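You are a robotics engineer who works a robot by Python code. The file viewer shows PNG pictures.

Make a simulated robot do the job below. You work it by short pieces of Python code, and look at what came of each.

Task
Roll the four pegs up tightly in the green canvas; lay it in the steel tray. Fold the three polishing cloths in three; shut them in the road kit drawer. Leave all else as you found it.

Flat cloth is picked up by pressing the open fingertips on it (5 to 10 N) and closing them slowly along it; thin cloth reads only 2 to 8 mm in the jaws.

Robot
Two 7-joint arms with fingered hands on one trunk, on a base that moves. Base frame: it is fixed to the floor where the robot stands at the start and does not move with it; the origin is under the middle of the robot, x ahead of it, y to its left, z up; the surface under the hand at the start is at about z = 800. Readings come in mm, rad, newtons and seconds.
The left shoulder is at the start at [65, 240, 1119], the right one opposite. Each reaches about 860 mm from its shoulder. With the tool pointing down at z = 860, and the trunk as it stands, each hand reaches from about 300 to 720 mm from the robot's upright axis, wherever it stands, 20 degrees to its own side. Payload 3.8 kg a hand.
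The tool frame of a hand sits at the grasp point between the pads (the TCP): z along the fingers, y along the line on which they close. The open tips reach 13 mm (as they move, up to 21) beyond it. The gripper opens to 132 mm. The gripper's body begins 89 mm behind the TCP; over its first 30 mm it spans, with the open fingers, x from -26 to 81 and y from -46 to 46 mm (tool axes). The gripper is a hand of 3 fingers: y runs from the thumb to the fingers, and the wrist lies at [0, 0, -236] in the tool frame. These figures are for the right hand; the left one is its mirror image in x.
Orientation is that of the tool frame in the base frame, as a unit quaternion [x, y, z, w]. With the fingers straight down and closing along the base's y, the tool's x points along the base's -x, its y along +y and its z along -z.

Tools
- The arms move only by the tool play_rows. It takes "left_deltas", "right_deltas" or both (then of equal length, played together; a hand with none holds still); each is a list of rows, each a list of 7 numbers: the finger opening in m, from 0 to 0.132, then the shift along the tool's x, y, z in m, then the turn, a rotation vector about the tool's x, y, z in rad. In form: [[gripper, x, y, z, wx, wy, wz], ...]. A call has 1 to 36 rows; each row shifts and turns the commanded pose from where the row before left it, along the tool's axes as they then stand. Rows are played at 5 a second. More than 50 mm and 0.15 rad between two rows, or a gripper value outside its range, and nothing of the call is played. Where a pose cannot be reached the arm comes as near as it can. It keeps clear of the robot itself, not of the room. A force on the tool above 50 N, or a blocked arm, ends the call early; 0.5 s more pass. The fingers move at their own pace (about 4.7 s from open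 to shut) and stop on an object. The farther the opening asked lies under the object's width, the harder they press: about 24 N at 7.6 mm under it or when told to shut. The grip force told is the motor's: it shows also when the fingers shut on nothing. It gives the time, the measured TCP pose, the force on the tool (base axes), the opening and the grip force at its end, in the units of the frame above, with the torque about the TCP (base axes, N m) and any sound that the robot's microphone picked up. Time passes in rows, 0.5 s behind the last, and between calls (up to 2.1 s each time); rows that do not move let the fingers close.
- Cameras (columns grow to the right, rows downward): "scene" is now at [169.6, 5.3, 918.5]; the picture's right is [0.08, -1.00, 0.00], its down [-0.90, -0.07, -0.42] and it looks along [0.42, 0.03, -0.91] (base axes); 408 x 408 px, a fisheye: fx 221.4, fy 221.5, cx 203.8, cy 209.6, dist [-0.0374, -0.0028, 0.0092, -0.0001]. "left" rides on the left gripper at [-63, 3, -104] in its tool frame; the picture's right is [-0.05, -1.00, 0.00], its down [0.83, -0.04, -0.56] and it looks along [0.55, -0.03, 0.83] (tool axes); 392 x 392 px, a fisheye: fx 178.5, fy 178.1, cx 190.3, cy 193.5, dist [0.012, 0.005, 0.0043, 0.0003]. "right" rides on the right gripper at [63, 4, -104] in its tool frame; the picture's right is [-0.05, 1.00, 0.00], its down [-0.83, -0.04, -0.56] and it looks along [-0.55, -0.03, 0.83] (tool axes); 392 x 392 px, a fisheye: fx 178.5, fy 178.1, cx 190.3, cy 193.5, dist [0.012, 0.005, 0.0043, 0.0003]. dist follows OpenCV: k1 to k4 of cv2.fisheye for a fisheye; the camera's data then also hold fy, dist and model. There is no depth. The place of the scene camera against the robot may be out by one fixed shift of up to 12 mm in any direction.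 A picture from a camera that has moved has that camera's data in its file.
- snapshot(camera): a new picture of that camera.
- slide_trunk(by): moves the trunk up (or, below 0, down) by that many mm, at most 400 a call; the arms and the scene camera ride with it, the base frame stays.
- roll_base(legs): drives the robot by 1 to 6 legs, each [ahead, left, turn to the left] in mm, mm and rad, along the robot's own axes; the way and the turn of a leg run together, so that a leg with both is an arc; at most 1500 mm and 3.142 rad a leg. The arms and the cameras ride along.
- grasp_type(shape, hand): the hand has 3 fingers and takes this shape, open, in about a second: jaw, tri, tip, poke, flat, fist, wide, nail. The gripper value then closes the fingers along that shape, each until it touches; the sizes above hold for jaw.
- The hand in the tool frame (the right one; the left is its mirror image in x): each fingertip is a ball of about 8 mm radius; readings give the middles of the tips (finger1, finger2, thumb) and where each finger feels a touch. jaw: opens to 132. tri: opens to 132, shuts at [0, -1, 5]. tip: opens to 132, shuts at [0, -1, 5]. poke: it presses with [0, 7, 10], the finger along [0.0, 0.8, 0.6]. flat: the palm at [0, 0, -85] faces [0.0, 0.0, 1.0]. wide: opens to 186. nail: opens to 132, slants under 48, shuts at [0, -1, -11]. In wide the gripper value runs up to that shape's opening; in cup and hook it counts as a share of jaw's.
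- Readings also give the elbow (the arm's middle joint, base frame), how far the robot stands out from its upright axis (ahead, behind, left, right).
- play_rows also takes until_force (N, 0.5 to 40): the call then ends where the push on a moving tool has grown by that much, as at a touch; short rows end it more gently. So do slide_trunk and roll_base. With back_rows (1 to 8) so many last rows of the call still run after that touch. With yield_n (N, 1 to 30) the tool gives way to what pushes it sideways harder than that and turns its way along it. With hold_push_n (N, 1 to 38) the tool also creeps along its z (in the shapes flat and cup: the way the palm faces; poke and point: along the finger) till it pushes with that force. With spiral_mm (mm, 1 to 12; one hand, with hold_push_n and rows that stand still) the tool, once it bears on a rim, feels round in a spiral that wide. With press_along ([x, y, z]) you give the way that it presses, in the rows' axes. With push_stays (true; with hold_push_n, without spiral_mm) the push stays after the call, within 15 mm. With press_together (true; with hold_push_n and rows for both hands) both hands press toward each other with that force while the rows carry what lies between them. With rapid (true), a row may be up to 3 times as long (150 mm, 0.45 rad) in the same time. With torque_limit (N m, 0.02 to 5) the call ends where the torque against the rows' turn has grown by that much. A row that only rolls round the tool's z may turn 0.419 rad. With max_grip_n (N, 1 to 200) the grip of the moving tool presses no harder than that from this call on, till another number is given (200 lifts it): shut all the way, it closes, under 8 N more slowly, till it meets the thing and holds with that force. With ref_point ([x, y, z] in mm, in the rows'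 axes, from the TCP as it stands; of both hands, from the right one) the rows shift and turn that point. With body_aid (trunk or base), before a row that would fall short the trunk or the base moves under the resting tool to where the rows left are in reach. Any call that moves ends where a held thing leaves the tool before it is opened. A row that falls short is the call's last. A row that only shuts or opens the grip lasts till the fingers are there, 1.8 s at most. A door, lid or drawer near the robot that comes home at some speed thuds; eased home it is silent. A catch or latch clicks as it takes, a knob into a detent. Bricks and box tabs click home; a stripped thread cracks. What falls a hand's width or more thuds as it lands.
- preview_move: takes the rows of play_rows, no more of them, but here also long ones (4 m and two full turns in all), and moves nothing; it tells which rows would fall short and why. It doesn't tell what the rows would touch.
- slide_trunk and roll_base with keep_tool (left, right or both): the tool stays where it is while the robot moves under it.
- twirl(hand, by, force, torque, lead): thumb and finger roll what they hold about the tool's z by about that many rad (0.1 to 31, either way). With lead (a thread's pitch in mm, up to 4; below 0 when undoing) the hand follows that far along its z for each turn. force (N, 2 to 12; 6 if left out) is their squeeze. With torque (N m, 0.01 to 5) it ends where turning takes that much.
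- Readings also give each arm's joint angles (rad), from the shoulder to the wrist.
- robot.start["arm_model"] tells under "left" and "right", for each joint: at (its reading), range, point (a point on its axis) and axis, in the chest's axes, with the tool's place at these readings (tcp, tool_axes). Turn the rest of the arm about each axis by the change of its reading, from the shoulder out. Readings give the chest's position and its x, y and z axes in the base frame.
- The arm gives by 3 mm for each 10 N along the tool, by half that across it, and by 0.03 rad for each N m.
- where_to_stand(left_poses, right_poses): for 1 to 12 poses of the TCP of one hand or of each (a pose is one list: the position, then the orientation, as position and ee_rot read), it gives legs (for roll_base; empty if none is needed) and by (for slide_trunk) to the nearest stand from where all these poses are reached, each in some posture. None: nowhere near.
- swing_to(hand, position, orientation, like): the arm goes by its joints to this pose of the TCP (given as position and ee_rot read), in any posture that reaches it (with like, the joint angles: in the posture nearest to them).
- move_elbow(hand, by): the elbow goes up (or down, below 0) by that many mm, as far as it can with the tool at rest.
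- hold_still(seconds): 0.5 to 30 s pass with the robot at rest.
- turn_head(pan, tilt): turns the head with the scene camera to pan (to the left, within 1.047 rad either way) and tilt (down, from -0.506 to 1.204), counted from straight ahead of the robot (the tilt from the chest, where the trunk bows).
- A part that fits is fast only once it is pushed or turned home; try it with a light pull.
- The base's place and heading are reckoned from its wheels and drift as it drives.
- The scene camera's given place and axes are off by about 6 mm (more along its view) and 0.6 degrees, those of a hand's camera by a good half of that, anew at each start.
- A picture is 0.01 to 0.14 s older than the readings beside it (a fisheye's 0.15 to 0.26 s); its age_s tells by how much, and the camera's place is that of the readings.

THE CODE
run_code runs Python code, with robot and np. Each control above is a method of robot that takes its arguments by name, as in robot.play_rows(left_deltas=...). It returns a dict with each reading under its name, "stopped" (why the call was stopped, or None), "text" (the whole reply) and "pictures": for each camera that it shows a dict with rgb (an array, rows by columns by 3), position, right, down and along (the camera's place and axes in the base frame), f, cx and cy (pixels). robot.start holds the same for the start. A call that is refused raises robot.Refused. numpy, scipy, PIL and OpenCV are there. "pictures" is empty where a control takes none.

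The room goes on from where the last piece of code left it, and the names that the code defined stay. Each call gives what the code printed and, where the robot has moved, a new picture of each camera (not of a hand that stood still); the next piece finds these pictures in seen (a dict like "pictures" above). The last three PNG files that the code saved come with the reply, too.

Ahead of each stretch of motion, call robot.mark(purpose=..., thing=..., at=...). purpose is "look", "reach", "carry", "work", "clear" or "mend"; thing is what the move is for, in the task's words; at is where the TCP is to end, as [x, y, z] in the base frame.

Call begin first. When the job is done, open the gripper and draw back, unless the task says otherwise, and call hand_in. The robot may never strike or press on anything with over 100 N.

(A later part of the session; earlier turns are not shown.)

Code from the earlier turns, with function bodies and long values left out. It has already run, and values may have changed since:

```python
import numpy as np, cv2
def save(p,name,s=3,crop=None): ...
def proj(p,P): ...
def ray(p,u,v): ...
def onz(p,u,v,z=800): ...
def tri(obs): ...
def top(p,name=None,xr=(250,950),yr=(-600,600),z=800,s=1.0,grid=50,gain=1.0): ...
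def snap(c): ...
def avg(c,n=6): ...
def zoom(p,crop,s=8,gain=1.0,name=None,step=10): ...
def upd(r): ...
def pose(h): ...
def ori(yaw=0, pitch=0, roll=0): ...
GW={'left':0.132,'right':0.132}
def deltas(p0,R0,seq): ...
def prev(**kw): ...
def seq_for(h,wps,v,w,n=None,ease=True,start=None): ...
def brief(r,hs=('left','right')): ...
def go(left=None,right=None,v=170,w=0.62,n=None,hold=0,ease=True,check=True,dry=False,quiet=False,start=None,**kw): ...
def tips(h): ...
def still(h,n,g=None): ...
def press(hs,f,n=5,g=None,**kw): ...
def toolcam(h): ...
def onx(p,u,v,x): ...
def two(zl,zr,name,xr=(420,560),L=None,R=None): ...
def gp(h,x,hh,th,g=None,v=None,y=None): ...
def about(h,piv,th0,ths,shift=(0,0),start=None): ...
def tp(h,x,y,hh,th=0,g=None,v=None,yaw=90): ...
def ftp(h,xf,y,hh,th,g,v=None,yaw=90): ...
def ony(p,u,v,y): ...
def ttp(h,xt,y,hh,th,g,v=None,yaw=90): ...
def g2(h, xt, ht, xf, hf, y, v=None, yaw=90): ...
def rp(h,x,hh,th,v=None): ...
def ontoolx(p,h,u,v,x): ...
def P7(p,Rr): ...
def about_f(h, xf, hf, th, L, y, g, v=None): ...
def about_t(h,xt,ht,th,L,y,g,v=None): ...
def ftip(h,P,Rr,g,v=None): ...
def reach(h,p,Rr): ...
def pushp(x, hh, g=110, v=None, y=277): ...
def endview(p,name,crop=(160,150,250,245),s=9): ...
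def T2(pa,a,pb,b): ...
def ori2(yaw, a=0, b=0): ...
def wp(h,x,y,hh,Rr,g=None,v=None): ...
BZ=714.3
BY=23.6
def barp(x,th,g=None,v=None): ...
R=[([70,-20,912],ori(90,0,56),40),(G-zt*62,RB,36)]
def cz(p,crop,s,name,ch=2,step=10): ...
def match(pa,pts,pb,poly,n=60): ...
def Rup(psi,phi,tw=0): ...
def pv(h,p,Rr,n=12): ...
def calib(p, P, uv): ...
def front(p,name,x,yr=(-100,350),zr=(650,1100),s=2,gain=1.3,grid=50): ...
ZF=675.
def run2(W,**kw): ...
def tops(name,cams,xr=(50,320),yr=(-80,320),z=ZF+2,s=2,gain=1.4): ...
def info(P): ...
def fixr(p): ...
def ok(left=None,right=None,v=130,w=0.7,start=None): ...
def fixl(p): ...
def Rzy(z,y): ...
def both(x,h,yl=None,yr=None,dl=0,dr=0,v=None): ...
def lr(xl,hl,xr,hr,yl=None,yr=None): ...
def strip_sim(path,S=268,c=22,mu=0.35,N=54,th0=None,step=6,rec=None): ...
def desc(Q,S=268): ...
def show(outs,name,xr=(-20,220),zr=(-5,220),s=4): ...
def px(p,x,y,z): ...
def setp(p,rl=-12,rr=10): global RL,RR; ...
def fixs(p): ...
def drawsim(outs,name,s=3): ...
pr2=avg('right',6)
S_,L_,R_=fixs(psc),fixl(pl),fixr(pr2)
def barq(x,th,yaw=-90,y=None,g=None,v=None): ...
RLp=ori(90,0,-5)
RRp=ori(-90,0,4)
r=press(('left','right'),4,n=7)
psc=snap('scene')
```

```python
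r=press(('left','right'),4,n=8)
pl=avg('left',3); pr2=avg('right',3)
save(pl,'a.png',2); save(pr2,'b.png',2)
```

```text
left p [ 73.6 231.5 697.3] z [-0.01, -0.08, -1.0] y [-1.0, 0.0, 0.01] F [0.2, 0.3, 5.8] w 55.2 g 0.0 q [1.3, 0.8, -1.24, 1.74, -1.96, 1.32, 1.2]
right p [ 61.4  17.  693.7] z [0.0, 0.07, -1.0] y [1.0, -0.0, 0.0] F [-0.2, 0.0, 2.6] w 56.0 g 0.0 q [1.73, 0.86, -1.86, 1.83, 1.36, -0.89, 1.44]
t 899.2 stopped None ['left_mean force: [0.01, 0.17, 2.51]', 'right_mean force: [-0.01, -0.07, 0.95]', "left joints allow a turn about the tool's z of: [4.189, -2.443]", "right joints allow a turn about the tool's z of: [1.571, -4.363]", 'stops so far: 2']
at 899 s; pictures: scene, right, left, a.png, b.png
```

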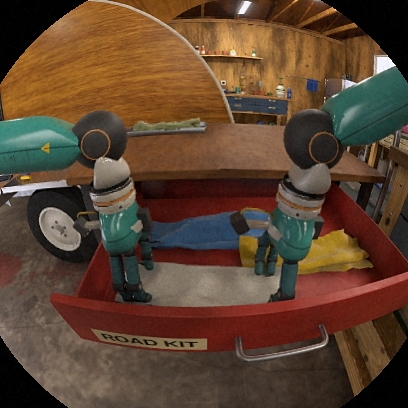

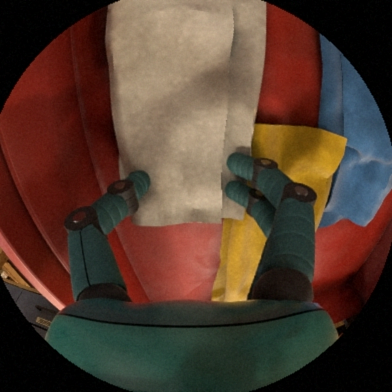

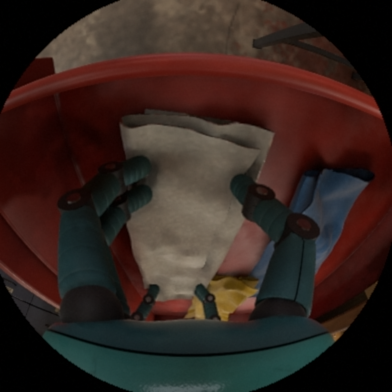

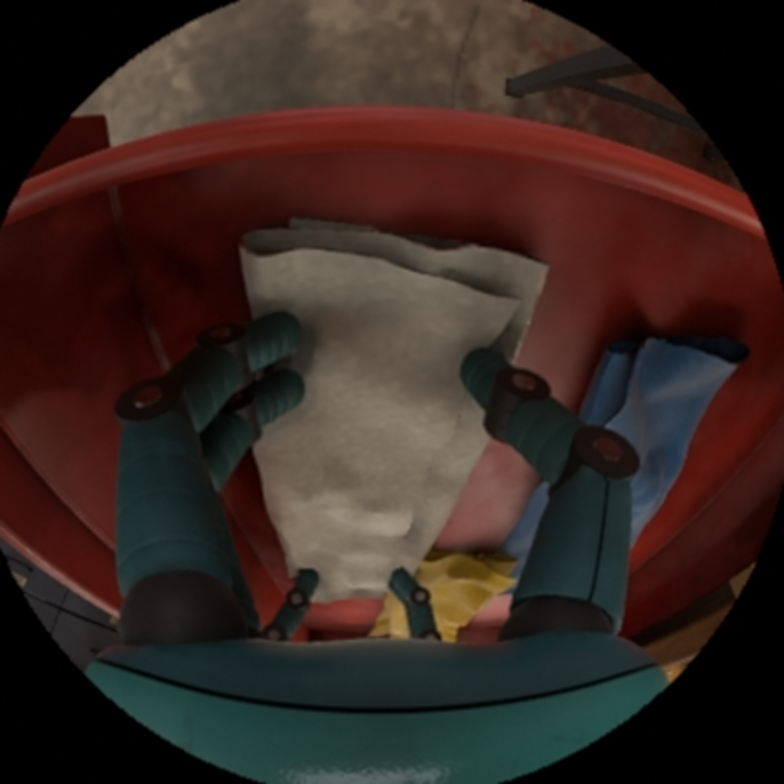

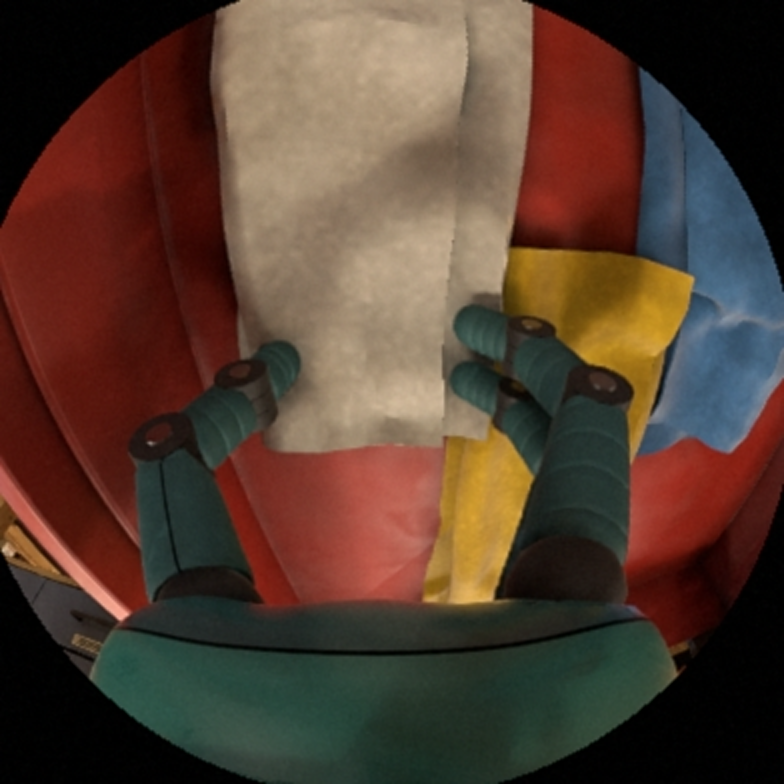

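```python
bx,by,bh=r['robot x, y, heading']; print(bx,by,bh)
def equiv(p,Rr,leg):
    # the target as it would lie if the base had not moved
    a,l,t=leg; Rb=R.from_euler('z',bh); new=np.array([bx,by,0])+Rb.apply([a,l,0]); Rt=R.from_euler('z',-t)
    return np.array([bx,by,0])+Rt.apply(np.array(p)-new), Rt*Rr
try: R
except NameError:
    from scipy.spatial.transform import Rotation as R
print(type(R))
from scipy.spatial.transform import Rotation as Rot
def equiv(p,Rr,leg):
    a,l,t=leg; Rb=Rot.from_euler('z',bh); new=np.array([bx,by,0])+Rb.apply([a,l,0]); Rt=Rot.from_euler('z',-t)
    return np.array([bx,by,0])+Rt.apply(np.array(p)-new), Rt*Rr
def prev(hand,L):
    p0,R0=pose(hand); rows=[]
    for p,Rr in L:
        rows.append([0.04]+list(R0.inv().apply(np.array(p)-p0)/1000)+list((R0.inv()*Rr).as_rotvec())); p0,R0=np.array(p),Rr
    t=robot.preview_move(**{hand+'_deltas':[[float(x) for x in r_] for r_ in rows]})['text']
    return ' | '.join(l for l in t.split('\n') if 'fingertips at' not in l)[:420]
BY,BZ=21,713
for leg in ((0,0,0),(0,0,0.26),(-60,0,0),(-100,0,0),(-130,0,0),(-60,0,0.15),(-100,0,0.15)):
    L=[(np.array([62,17,810.]),ori(-90,0,0))]
    g=barq(-72,-38); L.append(equiv(g[0]+g[1].apply([0,0,-60]),g[1],leg))
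    for x,th in ((-72,-38),(0,-42),(100,-52),(200,-62),(300,-66)):
        g=barq(x,th); L.append(equiv(g[0],g[1],leg))
    print(leg,prev('right',L))
```

```text
-371.0 123.3 0.017
<class 'list'>
(0, 0, 0) right hand would fall short: row 2 (row 2: joint 4, 7 at its end (1 is at the shoulder); short by 47.0 mm and 0.192 rad; another posture of the arm reaches the last pose; with body_aid the robot looks for a place from which the rows are in reach)
(0, 0, 0.26) right hand would fall short: row 2, 3 (row 2: joint 4 at its end (1 is at the shoulder); short by 103.0 mm and 0.332 rad; another posture of the arm reaches the last pose; with body_aid the robot looks for a place from which the rows are in reach)
(-60, 0, 0) every row is in reach
(-100, 0, 0) every row is in reach
(-130, 0, 0) right hand would fall short: row 7 (row 7: the arm is stretched; short by 10.0 mm and 0.0 rad; the last pose is in reach with the trunk moved by -100.0 mm; with body_aid the robot looks for a place from which the rows are in reach)
(-60, 0, 0.15) right hand would fall short: row 2 (row 2: joint 4, 7 at its end (1 is at the shoulder); short by 24.0 mm and 0.122 rad; another posture of the arm reaches the last pose; with body_aid the robot looks for a place from which the rows are in reach)
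(-100, 0, 0.15) every row is in reach
at 899 s; pictures: scene
```

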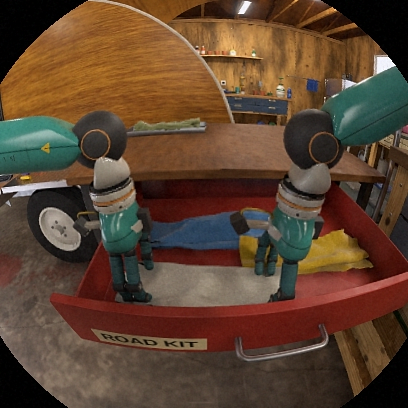

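```python
robot.mark(purpose='clear',thing='white polishing cloth',at=[55,18,830])
r=go(left=[((73,233,750),None,56),((55,290,890),ori(90,-5,-8),56)],right=[((61,17,750),None,56),((55,19,830),ori(-90,-14,0),44)],v=150,hold=1)
psc=avg('scene',3); pl=avg('left',3); pr2=avg('right',3)
S_,L_,R_=fixs(psc),fixl(pl),fixr(pr2)
tops('a.png',[L_,R_],xr=(-30,310),yr=(-270,310),z=ZF+12,s=1.5,gain=1.3)
save(psc,'b.png',2); save(pr2,'c.png',2)
```

```text
left p [ 54.8 290.2 888.8] z [0.08, -0.14, -0.99] y [-1.0, -0.0, -0.08] F [-0.1, -0.2, -0.2] w 55.7 g 0.1 q [1.43, 1.2, -0.95, 2.16, -1.65, 1.48, 1.24]
right p [ 55.6  19.7 828.6] z [0.23, -0.0, -0.97] y [0.97, -0.0, 0.23] F [-0.4, 0.0, 0.0] w 42.6 g 0.0 q [2.0, 0.98, -1.8, 2.2, 1.24, -1.14, 1.76]
t 901.5 stopped None ["left joints allow a turn about the tool's z of: [4.189, -1.745]", "right joints allow a turn about the tool's z of: [1.396, -5.061]", 'stops so far: 2']
at 902 s; pictures: scene, right, left, a.png, b.png, c.png
```

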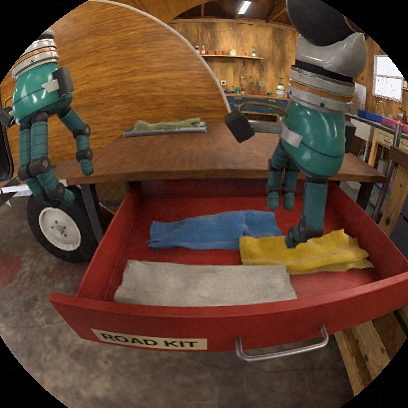

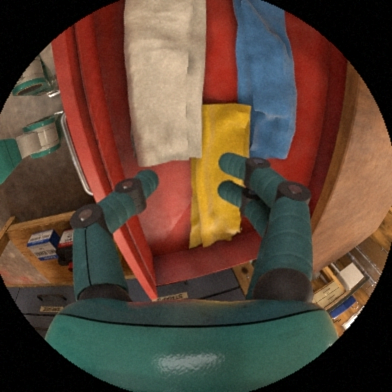

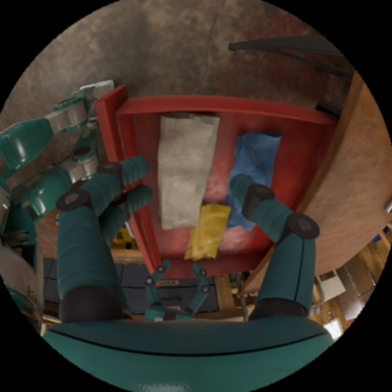

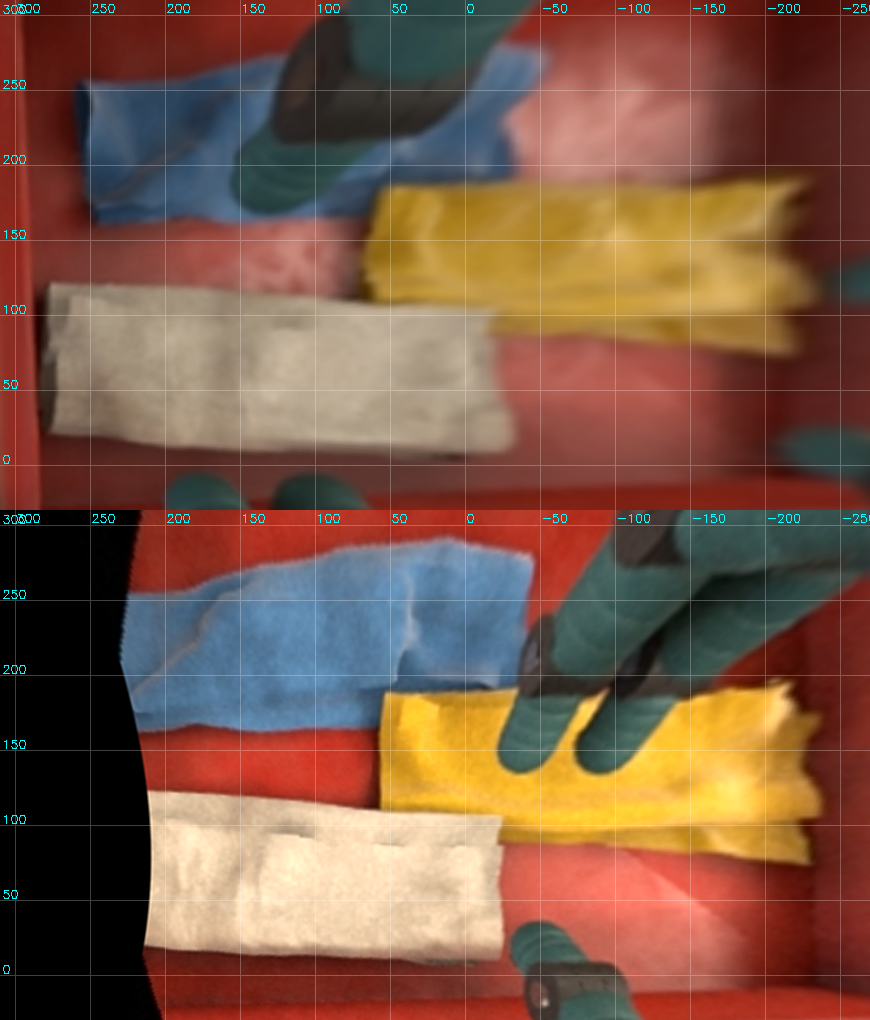

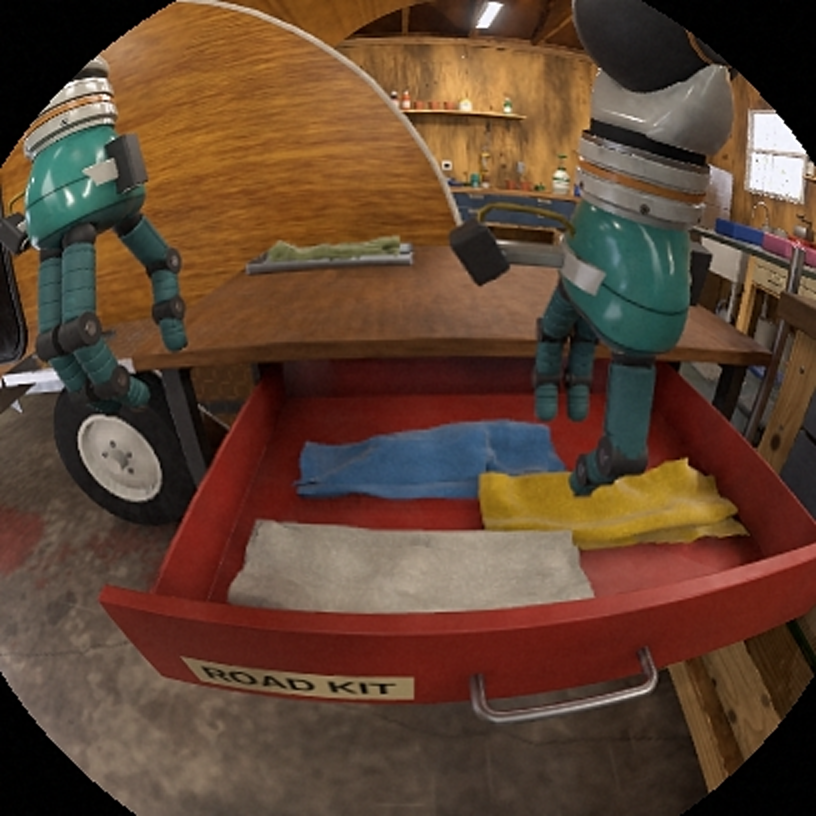

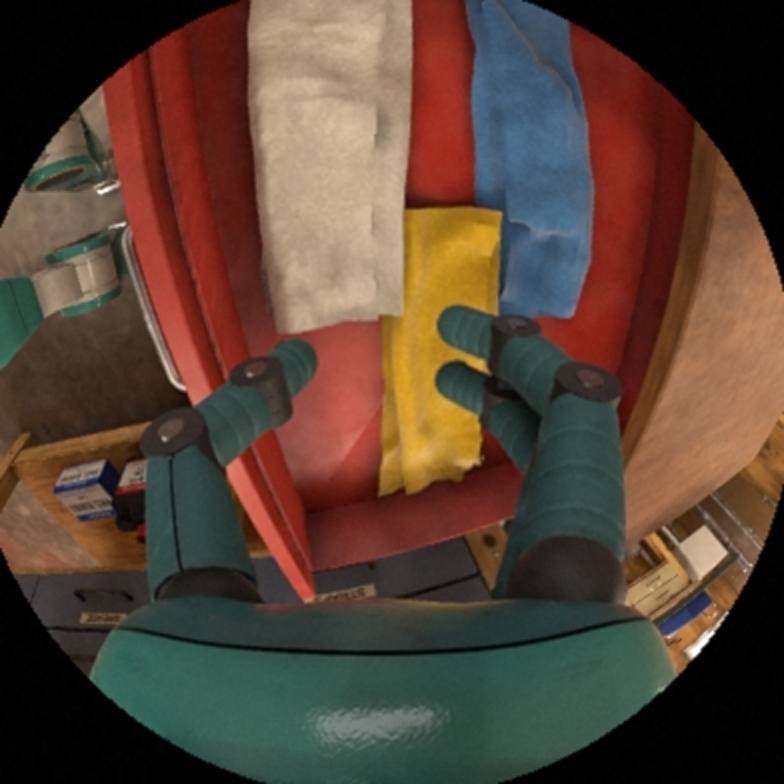

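```python
psc=avg('scene',8); pl=avg('left',8); pr2=avg('right',8)
zoom(psc,(140,200,300,260),7,1.5,'a.png'); zoom(pr2,(220,0,320,170),6,1.3,'b.png'); zoom(pl,(150,105,300,270),6,1.7,'c.png')
```

```text
at 902 s; pictures: a.png, b.png, c.png
```

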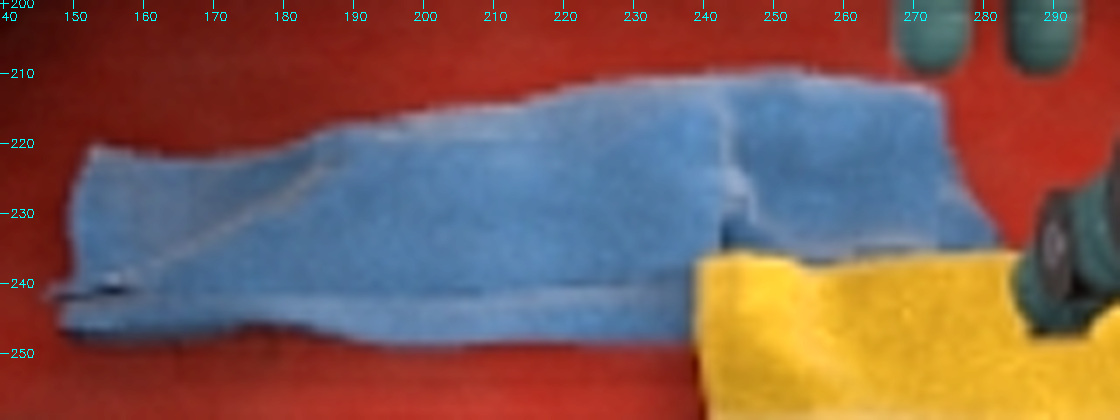

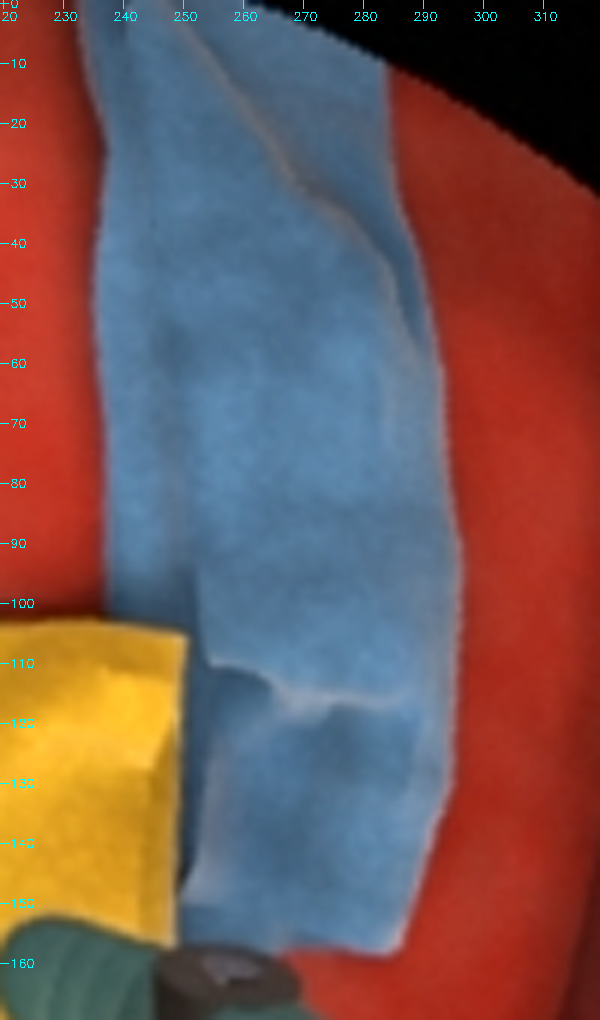

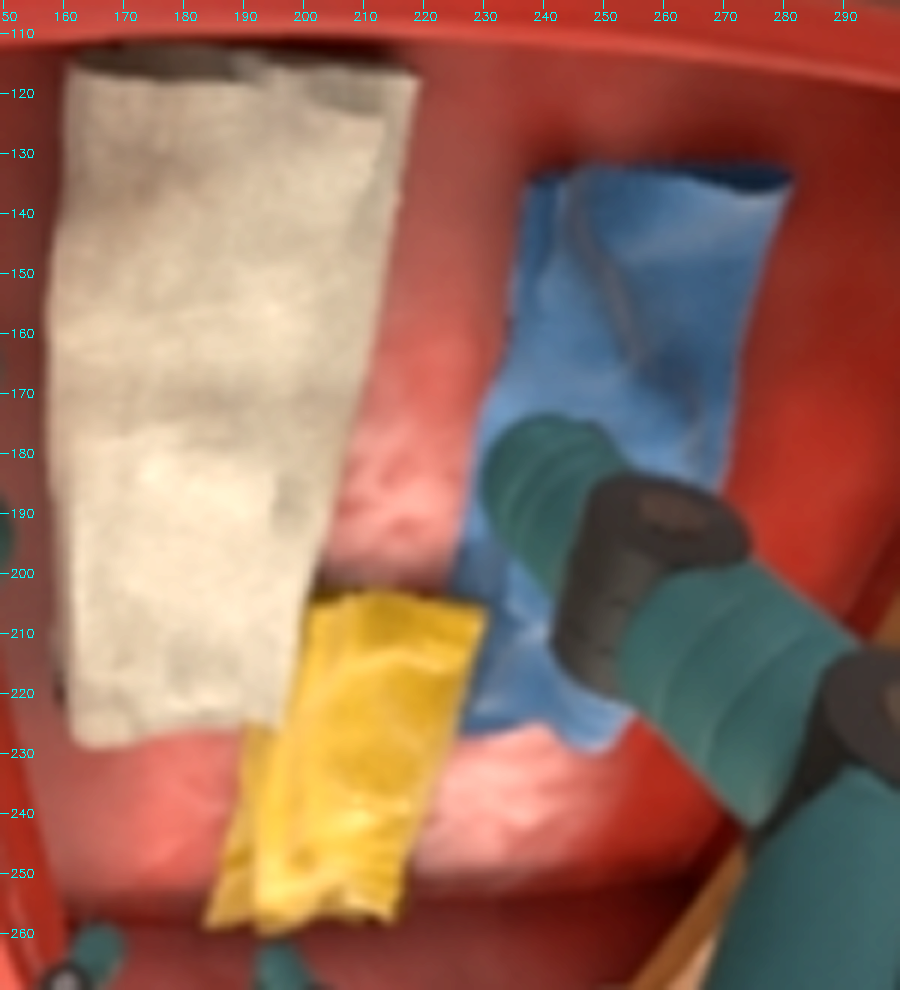

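```python
robot.mark(purpose='reach',thing='road kit drawer handle',at=[-64,21,704])
r=upd(robot.roll_base(legs=[[-80,0,0]])); brief(r,('left','right')); print(r['robot x, y, heading'], r['right_elbow'])
psc=avg('scene',4); S_=fixs(psc); zoom(psc,(200,270,340,350),7,1.2,'a.png')
pr2=avg('right',4); R_=fixr(pr2); zoom(pr2,(80,80,200,220),7,1.2,'b.png')
```

```text
left p [-24.9 289.4 888.8] z [0.09, -0.14, -0.99] y [-1.0, -0.0, -0.09] F [-0.6, -0.3, -0.2] w 55.7 g 0.1 q [1.42, 1.2, -0.96, 2.16, -1.66, 1.48, 1.24]
right p [-23.3  19.6 829.1] z [0.23, -0.0, -0.97] y [0.97, 0.0, 0.23] F [-0.5, 0.3, 0.2] w 42.8 g 0.1 q [2.0, 0.98, -1.8, 2.2, 1.24, -1.14, 1.76]
t 902.9 stopped None ['stops so far: 2']
[-448.9, 120.8, 0.025] [-86.0, -246.9, 1193.0]
at 903 s; pictures: scene, right, left, a.png, b.png
```

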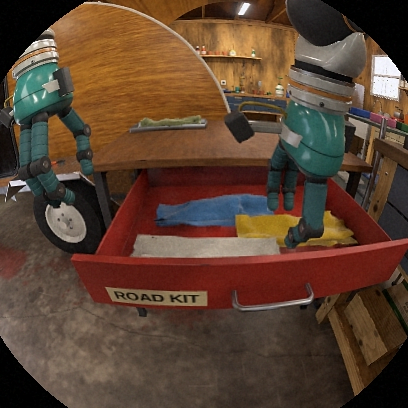

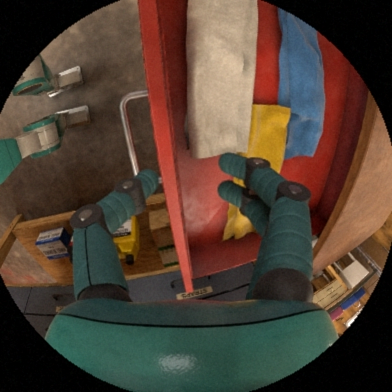

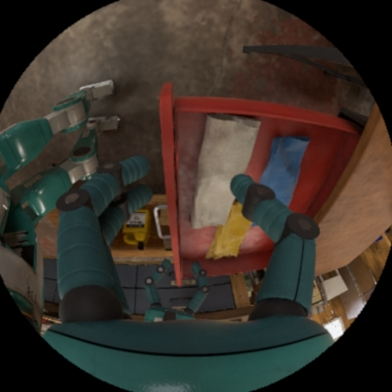

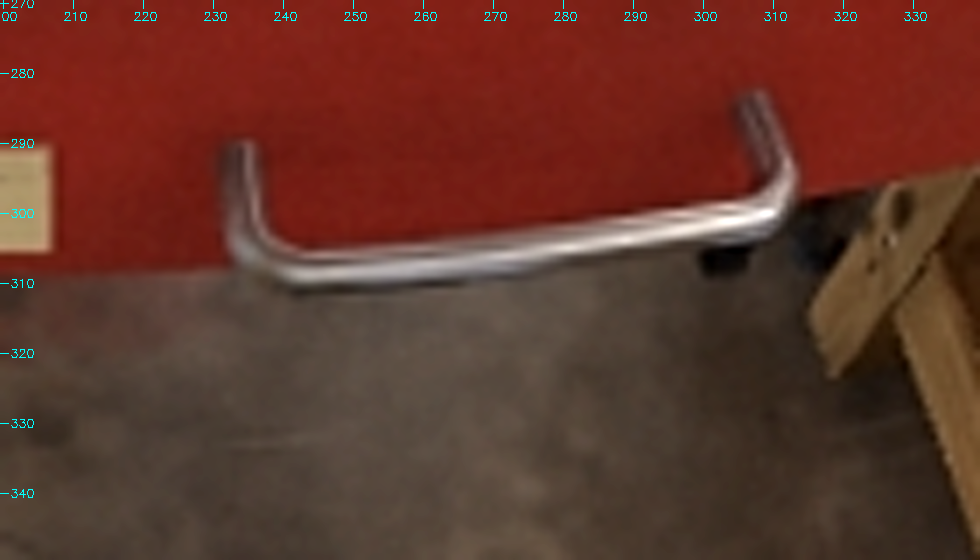

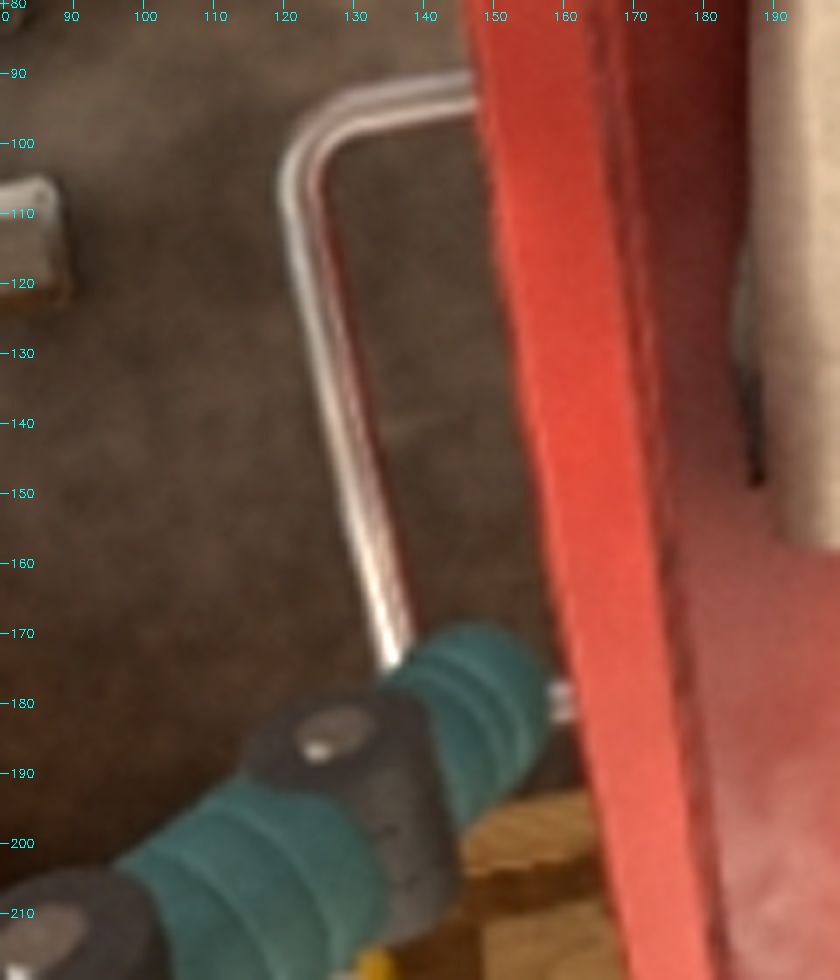

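```python
match(R_,[(123,110),(127,130),(131,150),(135.3,168)],S_,[(240,308),(250,308),(280,305.3),(308,300.5)])
for u in ((233.5,290),(307,283),(244,308),(275,305.8),(305,301)): print(u,np.round(onz(S_,*u,713),1))
for u in ((147,92.5),(123,110),(135.3,168),(160,180),(147,85),(161,180),(168,219)): print(u,np.round(onz(R_,*u,713),1),np.round(onz(R_,*u,757),1))
```

```text
(123, 110) [246. 308.] (array([-73.2,  63.3, 708.4]), 0.0)
(127, 130) [263. 307.] (array([-72.4,  37.4, 707.8]), 0.2)
(131, 150) [281. 305.] (array([-72.1,  10.2, 708. ]), 0.1)
(135.3, 168) [297. 302.] (array([-71.1, -15.5, 709.4]), 0.2)
(233.5, 290) [-42.7  79.7 713. ]
(307, 283) [-37.9 -41.4 713. ]
(244, 308) [-76.   67.1 713. ]
(275, 305.8) [-75.6  21.8 713. ]
(305, 301) [-72.8 -27.2 713. ]
(147, 92.5) [-41.9  79.9 713. ] [-42.3  80.1 757. ]
(123, 110) [-72.6  63.6 713. ] [-66.8  67.  757. ]
(135.3, 168) [-70.7 -14.1 713. ] [-65.3   4.8 757. ]
(160, 180) [-40.5 -38.5 713. ] [-41.1 -14.7 757. ]
(147, 85) [-41.   88.9 713. ] [-41.6  87.3 757. ]
(161, 180) [-39.1 -38.7 713. ] [-40. -15. 757.]
(168, 219) [ -38.3 -111.9  713. ] [-39.4 -73.6 757. ]
at 903 s; pictures: none, as the robot has not moved
```

```python
BY,BZ=21,711
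def barq(x,th,d=2.0,y=None,g=None,v=None):
    Rr=ori(-90+1.3,th); p=np.array([x,(BY+0.022*(x+72.5)) if y is None else y,BZ])+Rr.apply([0,0,d])
    return (p,Rr,g) if v is None else (p,Rr,g,v)
for th in (-42,-46,-50):
    print(th,prev('right',[((-90,21,800),ori(-90,-30)),barq(-72.5,th,-35)[:2],barq(-72.5,th)[:2],barq(50,-56)[:2],barq(180,-64)[:2],barq(300,-68)[:2]]))
```

```text
-42 every row is in reach
-46 every row is in reach
-50 every row is in reach
at 903 s; pictures: scene
```

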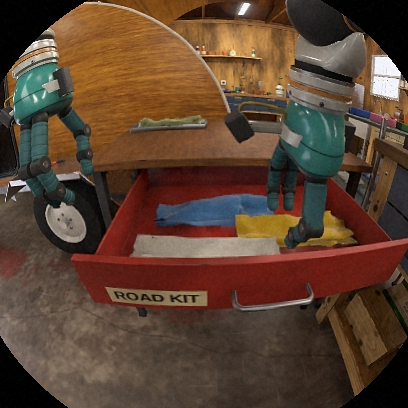

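```python
print(pose('right')[0], pose('left')[0])
robot.mark(purpose='reach',thing='road kit drawer handle',at=[-71,21,710])
r=go(right=[((-88,21,795),ori(-89,-32),34),barq(-72.5,-50,-30,g=30)],v=130,hold=1)
print(r['right_elbow'])
pr2=avg('right',4); R_=fixr(pr2); psc=avg('scene',3); S_=fixs(psc)
save(pr2,'a.png',2); save(psc,'b.png',2)
```

```text
[-23.3  19.6 829.1] [-24.9 289.4 888.8]
right p [-96.1  21.2 730. ] z [0.77, 0.0, -0.64] y [0.64, 0.02, 0.77] F [-0.9, 0.7, 0.3] w 30.8 g 0.0 q [1.6, 0.5, -2.19, 2.33, 0.14, -1.89, 2.52]
t 904.9 stopped None ["right joints allow a turn about the tool's z of: [2.443, -6.109]", 'stops so far: 2']
[-73.0, -148.0, 1021.9]
at 905 s; pictures: scene, right, a.png, b.png
```

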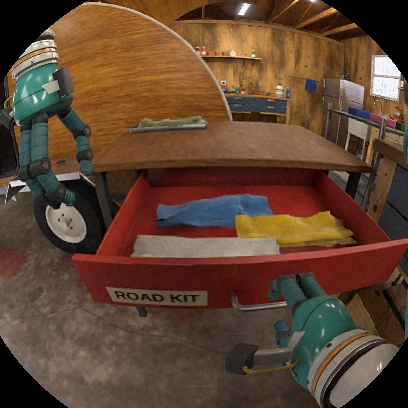

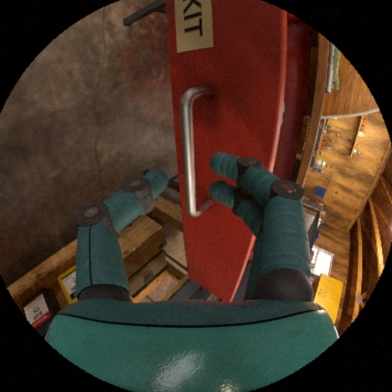

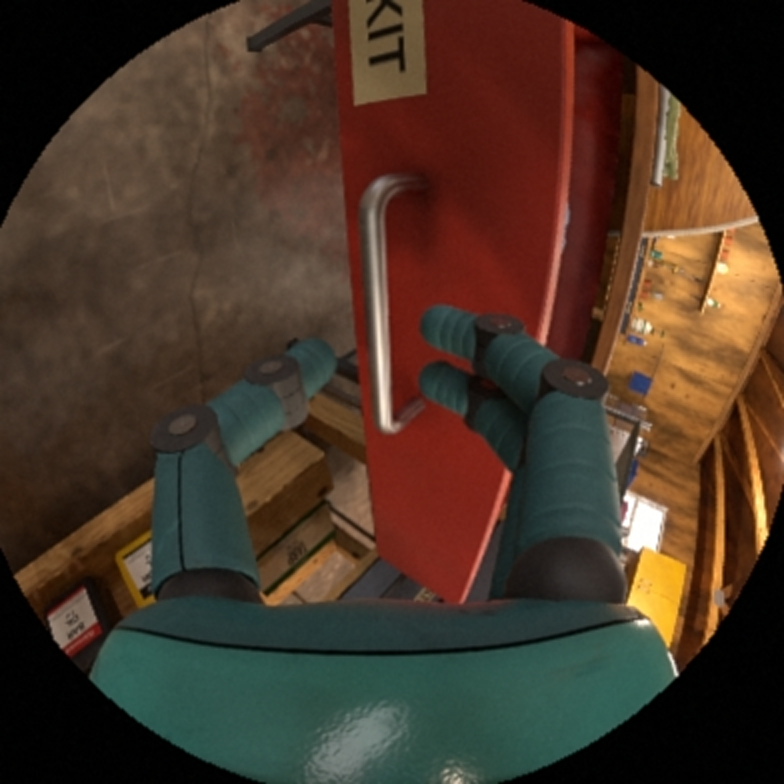

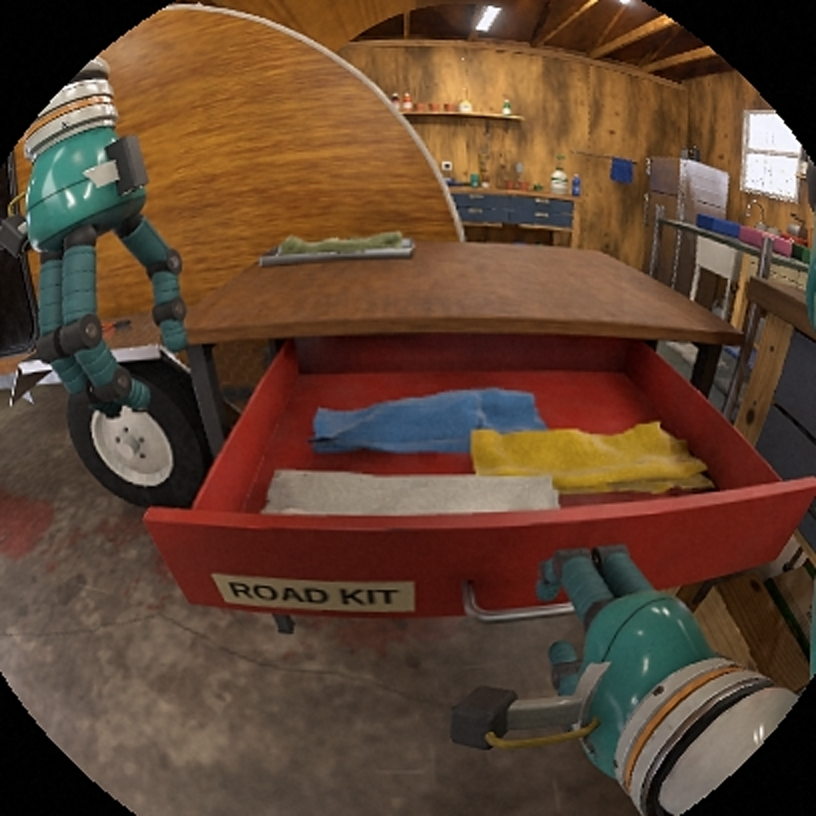

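```python
for y in (60,21,-20): print(np.round(proj(R_,np.array([[-72.5-0.022*(y-21),y,711.]]))[0],1))
r=go(right=[barq(-72.5,-50,2,g=26)],v=50,quiet=True,until_force=6); brief(r,('right',))
if not r['stopped']:
    r=upd(robot.play_rows(right_deltas=[[0,0,0,0,0,0,0]]*3,max_grip_n=200)); GW['right']=0; brief(r,('right',))
pr2=avg('right',3); save(pr2,'a.png',2)
```

```text
[[187.1 117.3]]
[[189.7 163.5]]
[[191.8 202.5]]
right p [-69.9  20.7 709.8] z [0.76, -0.0, -0.64] y [0.64, 0.03, 0.76] F [-1.0, 0.7, 0.2] w 25.8 g 0.0 q [1.62, 0.52, -2.2, 2.24, 0.14, -1.78, 2.5]
t 906.8 stopped None ["right joints allow a turn about the tool's z of: [2.443, -6.109]", 'stops so far: 2']
right p [-66.8  20.8 707.5] z [0.76, -0.0, -0.64] y [0.64, 0.03, 0.76] F [5.5, 2.4, -1.2] w 2.8 g 24.4 q [1.61, 0.52, -2.2, 2.23, 0.13, -1.77, 2.5]
t 908.6 stopped None ['left_mean force: [-0.26, -0.05, 0.02]', 'right_mean force: [1.34, 1.07, -0.17]', 'right_touch: [[11.2, 4.4, -1.9], [-12.0, 4.3, -0.6], [0.2, -4.9, -2.4]]', "right joints allow a turn about the tool's z of: [2.443, -6.109]", 'stops so far: 2']
at 909 s; pictures: scene, right, a.png
```

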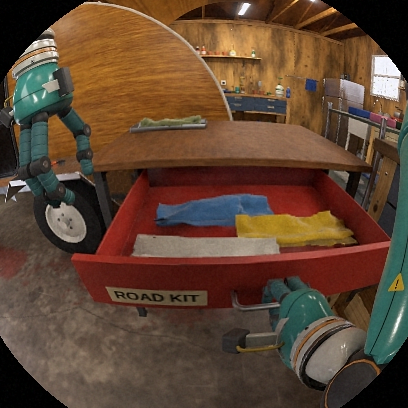

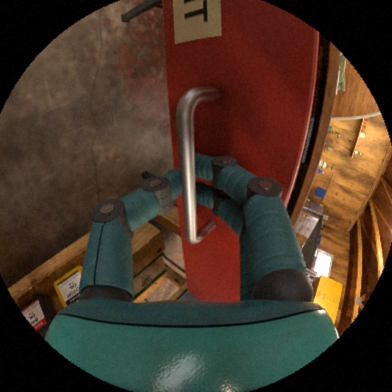

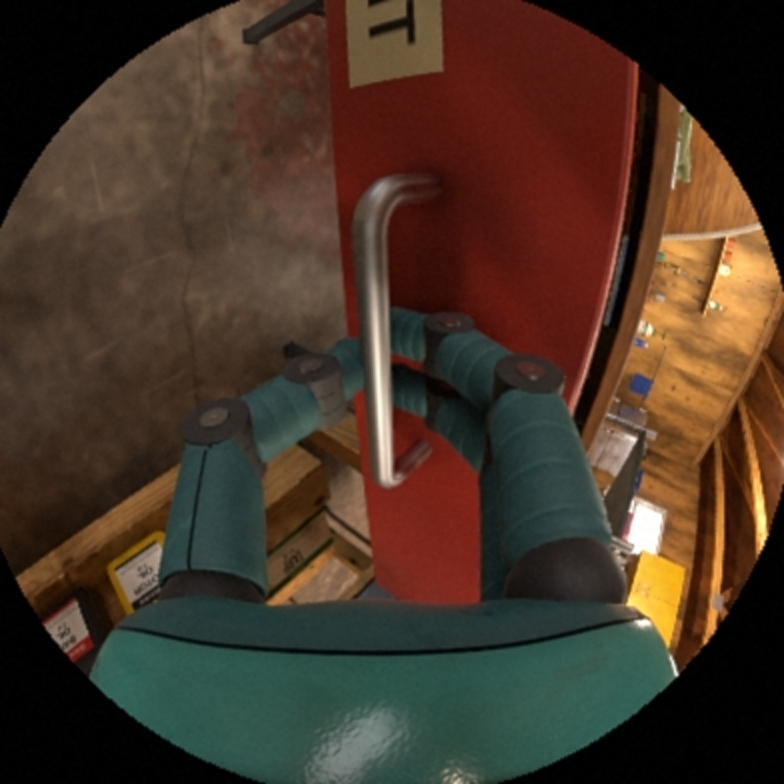

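```python
robot.mark(purpose='work',thing='road kit drawer: push shut',at=[310,29,708])
def pq(x,th,g=0,v=None):
    t=(np.array([x,21+0.022*(x+67),708.0]),ori(-90+1.3,th),g)
    return t if v is None else t+(v,)
path=[pq(0,-53),pq(100,-62),pq(200,-72),pq(280,-78)]
print(prev('right',[p[:2] for p in path+[pq(320,-78)]]))
r=go(right=path,v=95,hold=1)
print(r['right_elbow'])
pr2=avg('right',3); psc=avg('scene',3); save(pr2,'a.png',2); save(psc,'b.png',2)
```

```text
every row is in reach
right p [  0.2  21.5 704. ] z [0.81, -0.0, -0.59] y [0.59, 0.02, 0.81] F [-4.1, 0.6, 0.2] w 0.8 g 2.6 q [1.62, 0.59, -2.14, 2.07, 0.08, -1.61, 2.41]
t 910.6 stopped stopped in row 6 (right hand): the held thing left the tool; the commanded pose is now the measured one ['right_touch: [[11.5, 24.9, -2.8], [-10.5, 25.7, -3.7], [-0.3, -10.6, -17.7]]', "right joints allow a turn about the tool's z of: [2.443, -5.934]", 'stops so far: 2', 'stopped in row 6 (right hand): the held thing left the tool; the commanded pose is now the measured one']
[-72.0, -174.0, 1037.2]
at 911 s; pictures: scene, right, a.png, b.png
```

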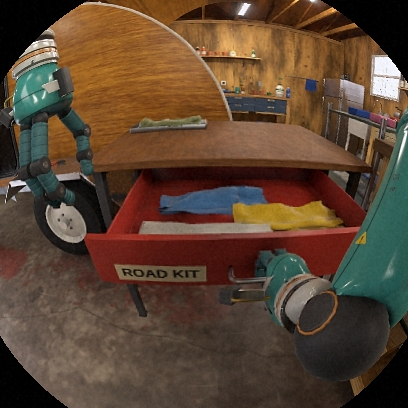

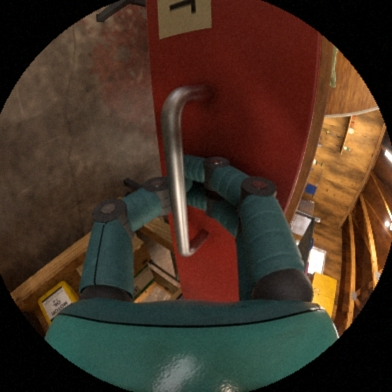

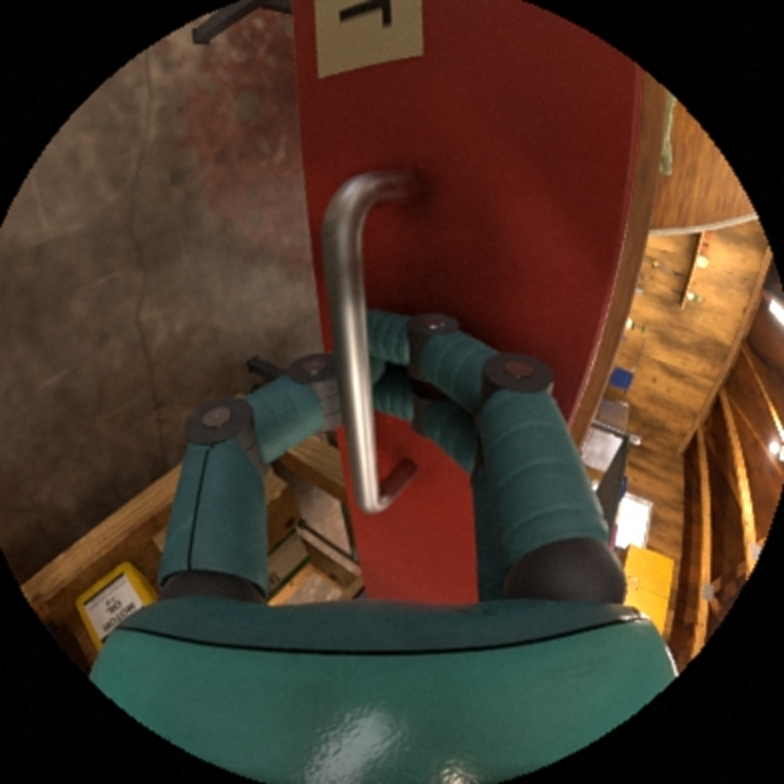

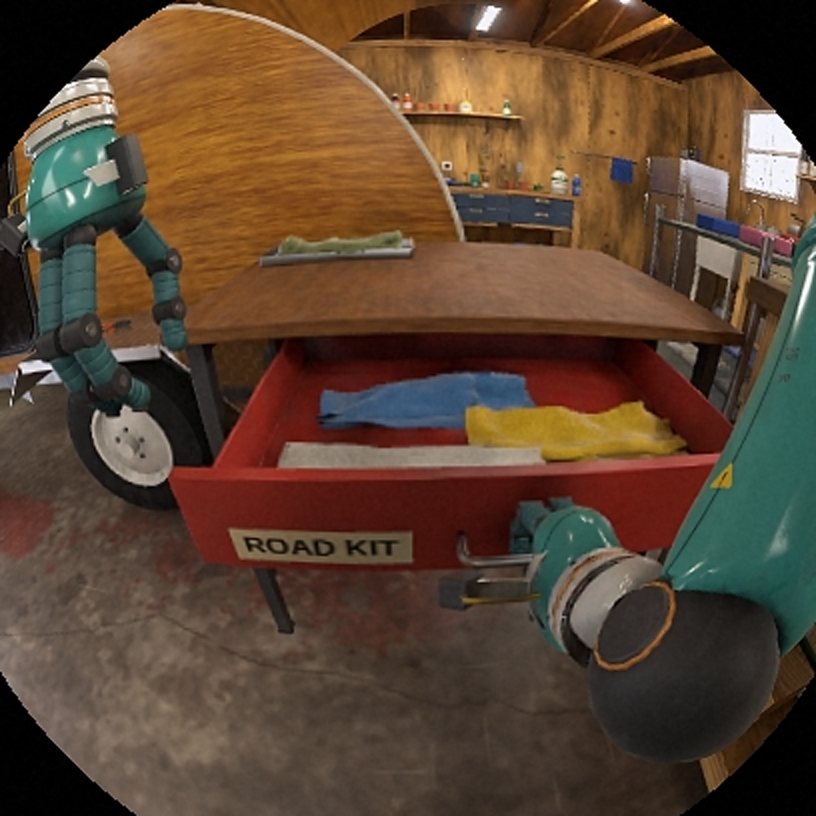

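```python
def pq(x,th,g=0,v=None):
    t=(np.array([x,21.5+0.022*x,704.5]),ori(-90+1.3,th),g)
    return t if v is None else t+(v,)
r=go(right=[pq(100,-62),pq(200,-72),pq(280,-78)],v=90,hold=1)
print(r['right_elbow'])
pr2=avg('right',3); psc=avg('scene',3); save(pr2,'a.png',2); save(psc,'b.png',2)
```

```text
right p [275.6  29.9 701.6] z [0.98, 0.01, -0.22] y [0.22, 0.02, 0.97] F [-12.1, 1.6, 0.2] w 0.8 g 24.0 q [1.5, 0.36, -2.05, 0.92, -0.21, -1.01, 2.46]
t 914.6 stopped None ['right_touch: [-, -, [2.1, -4.0, 4.5]]', "right joints allow a turn about the tool's z of: [1.222, -5.76]", 'stops so far: 2']
[-87.9, -114.1, 981.2]
at 915 s; pictures: scene, right, a.png, b.png
```

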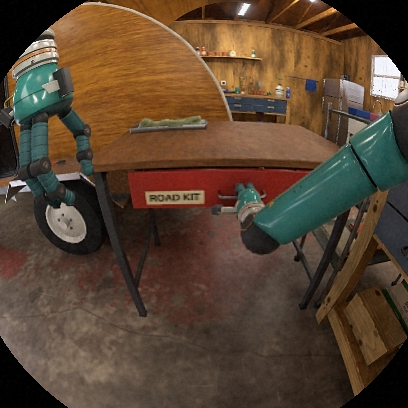

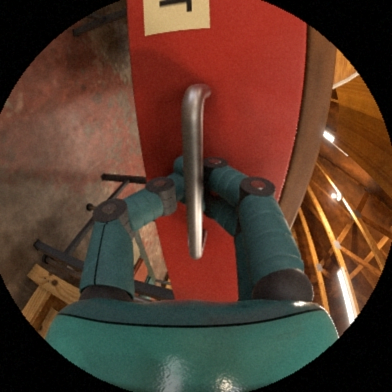

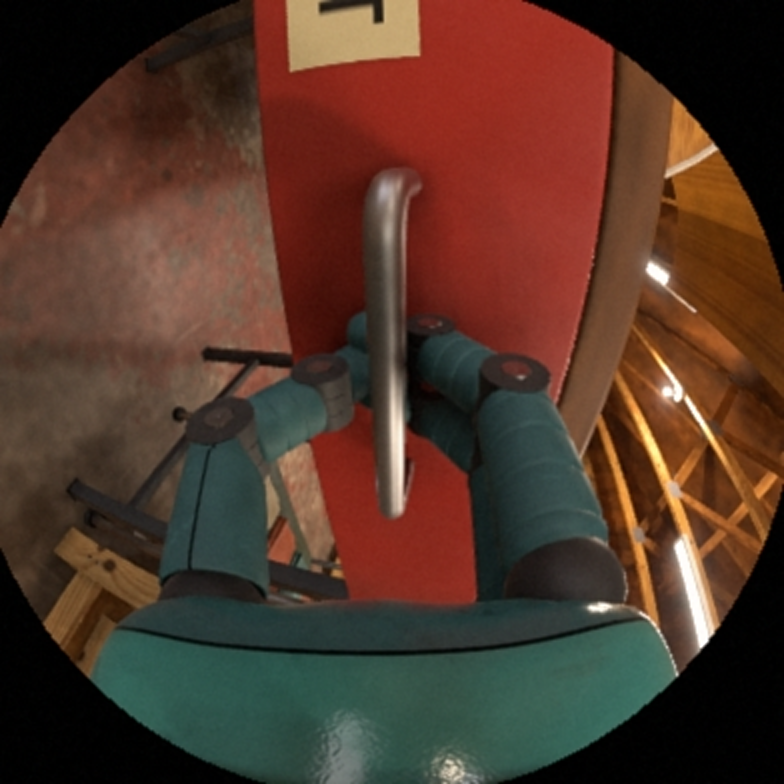

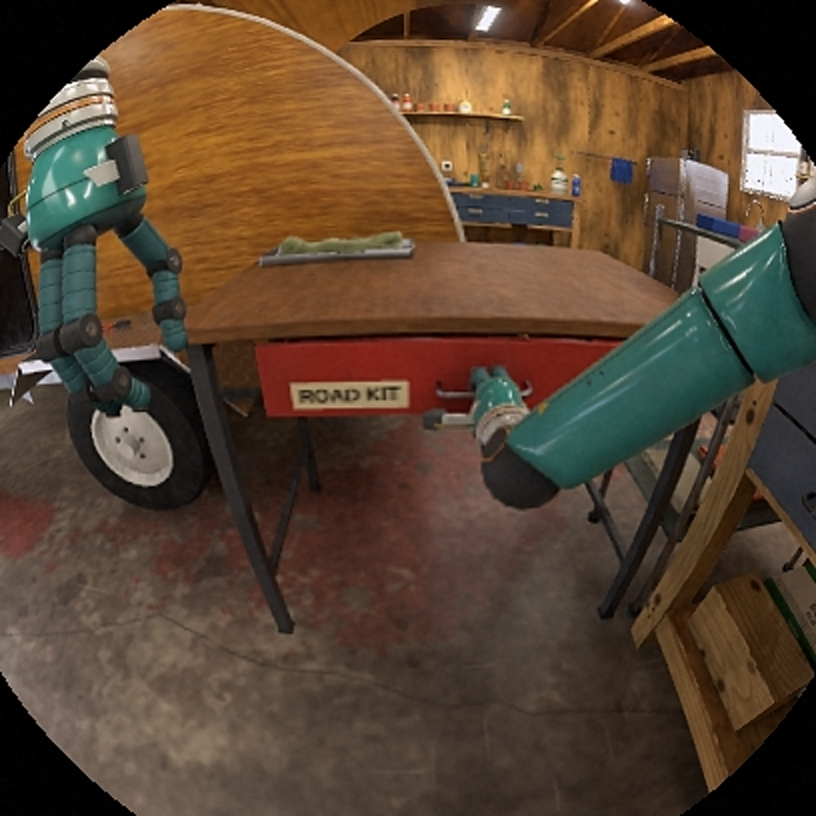

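```python
p,Rr=pose('right')
r=go(right=[(p+np.array([48,1.0,0]),None,0)],v=22,ease=False,until_force=12)
print(r['text'][-400:])
pr2=avg('right',3); psc=avg('scene',3); save(pr2,'a.png',2); zoom(psc,(100,140,360,230),4,1.2,'b.png')
```

```text
right p [317.2  31.  699.9] z [0.97, 0.01, -0.23] y [0.23, 0.02, 0.97] F [-9.3, -0.5, 1.9] w 0.0 g 23.8 q [1.45, 0.23, -2.02, 0.53, -0.25, -0.77, 2.49]
t 917.5 stopped stopped in row 11 (right hand): the force on the tool changed by as much as was asked; the commanded pose now lies on the row's line, as far along as the tool got ["right joints allow a turn about the tool's z of: [0.698, -5.585]", 'heard: thud', 'stops so far: 2', "stopped in row 11 (right hand): the force on the tool changed by as much as was asked; the commanded pose now lies on the row's line, as far along as the tool got"]
0.8, 0.025]
stands out: [780.0, 280.0, 530.0, 310.0]
chest position: [-427.2, 120.7, 1124.7]
chest axes: [[0.9363, 0.0213, -0.3505], [-0.0228, 0.9997, 0.0], [0.3505, 0.008, 0.9365]]
head pan, tilt: [0.0, 0.55]
heard: thud
stops so far: 2
stopped in row 11 (right hand): the force on the tool changed by as much as was asked; the commanded pose now lies on the row's line, as far along as the tool got
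at 917 s; pictures: scene, right, a.png, b.png
```

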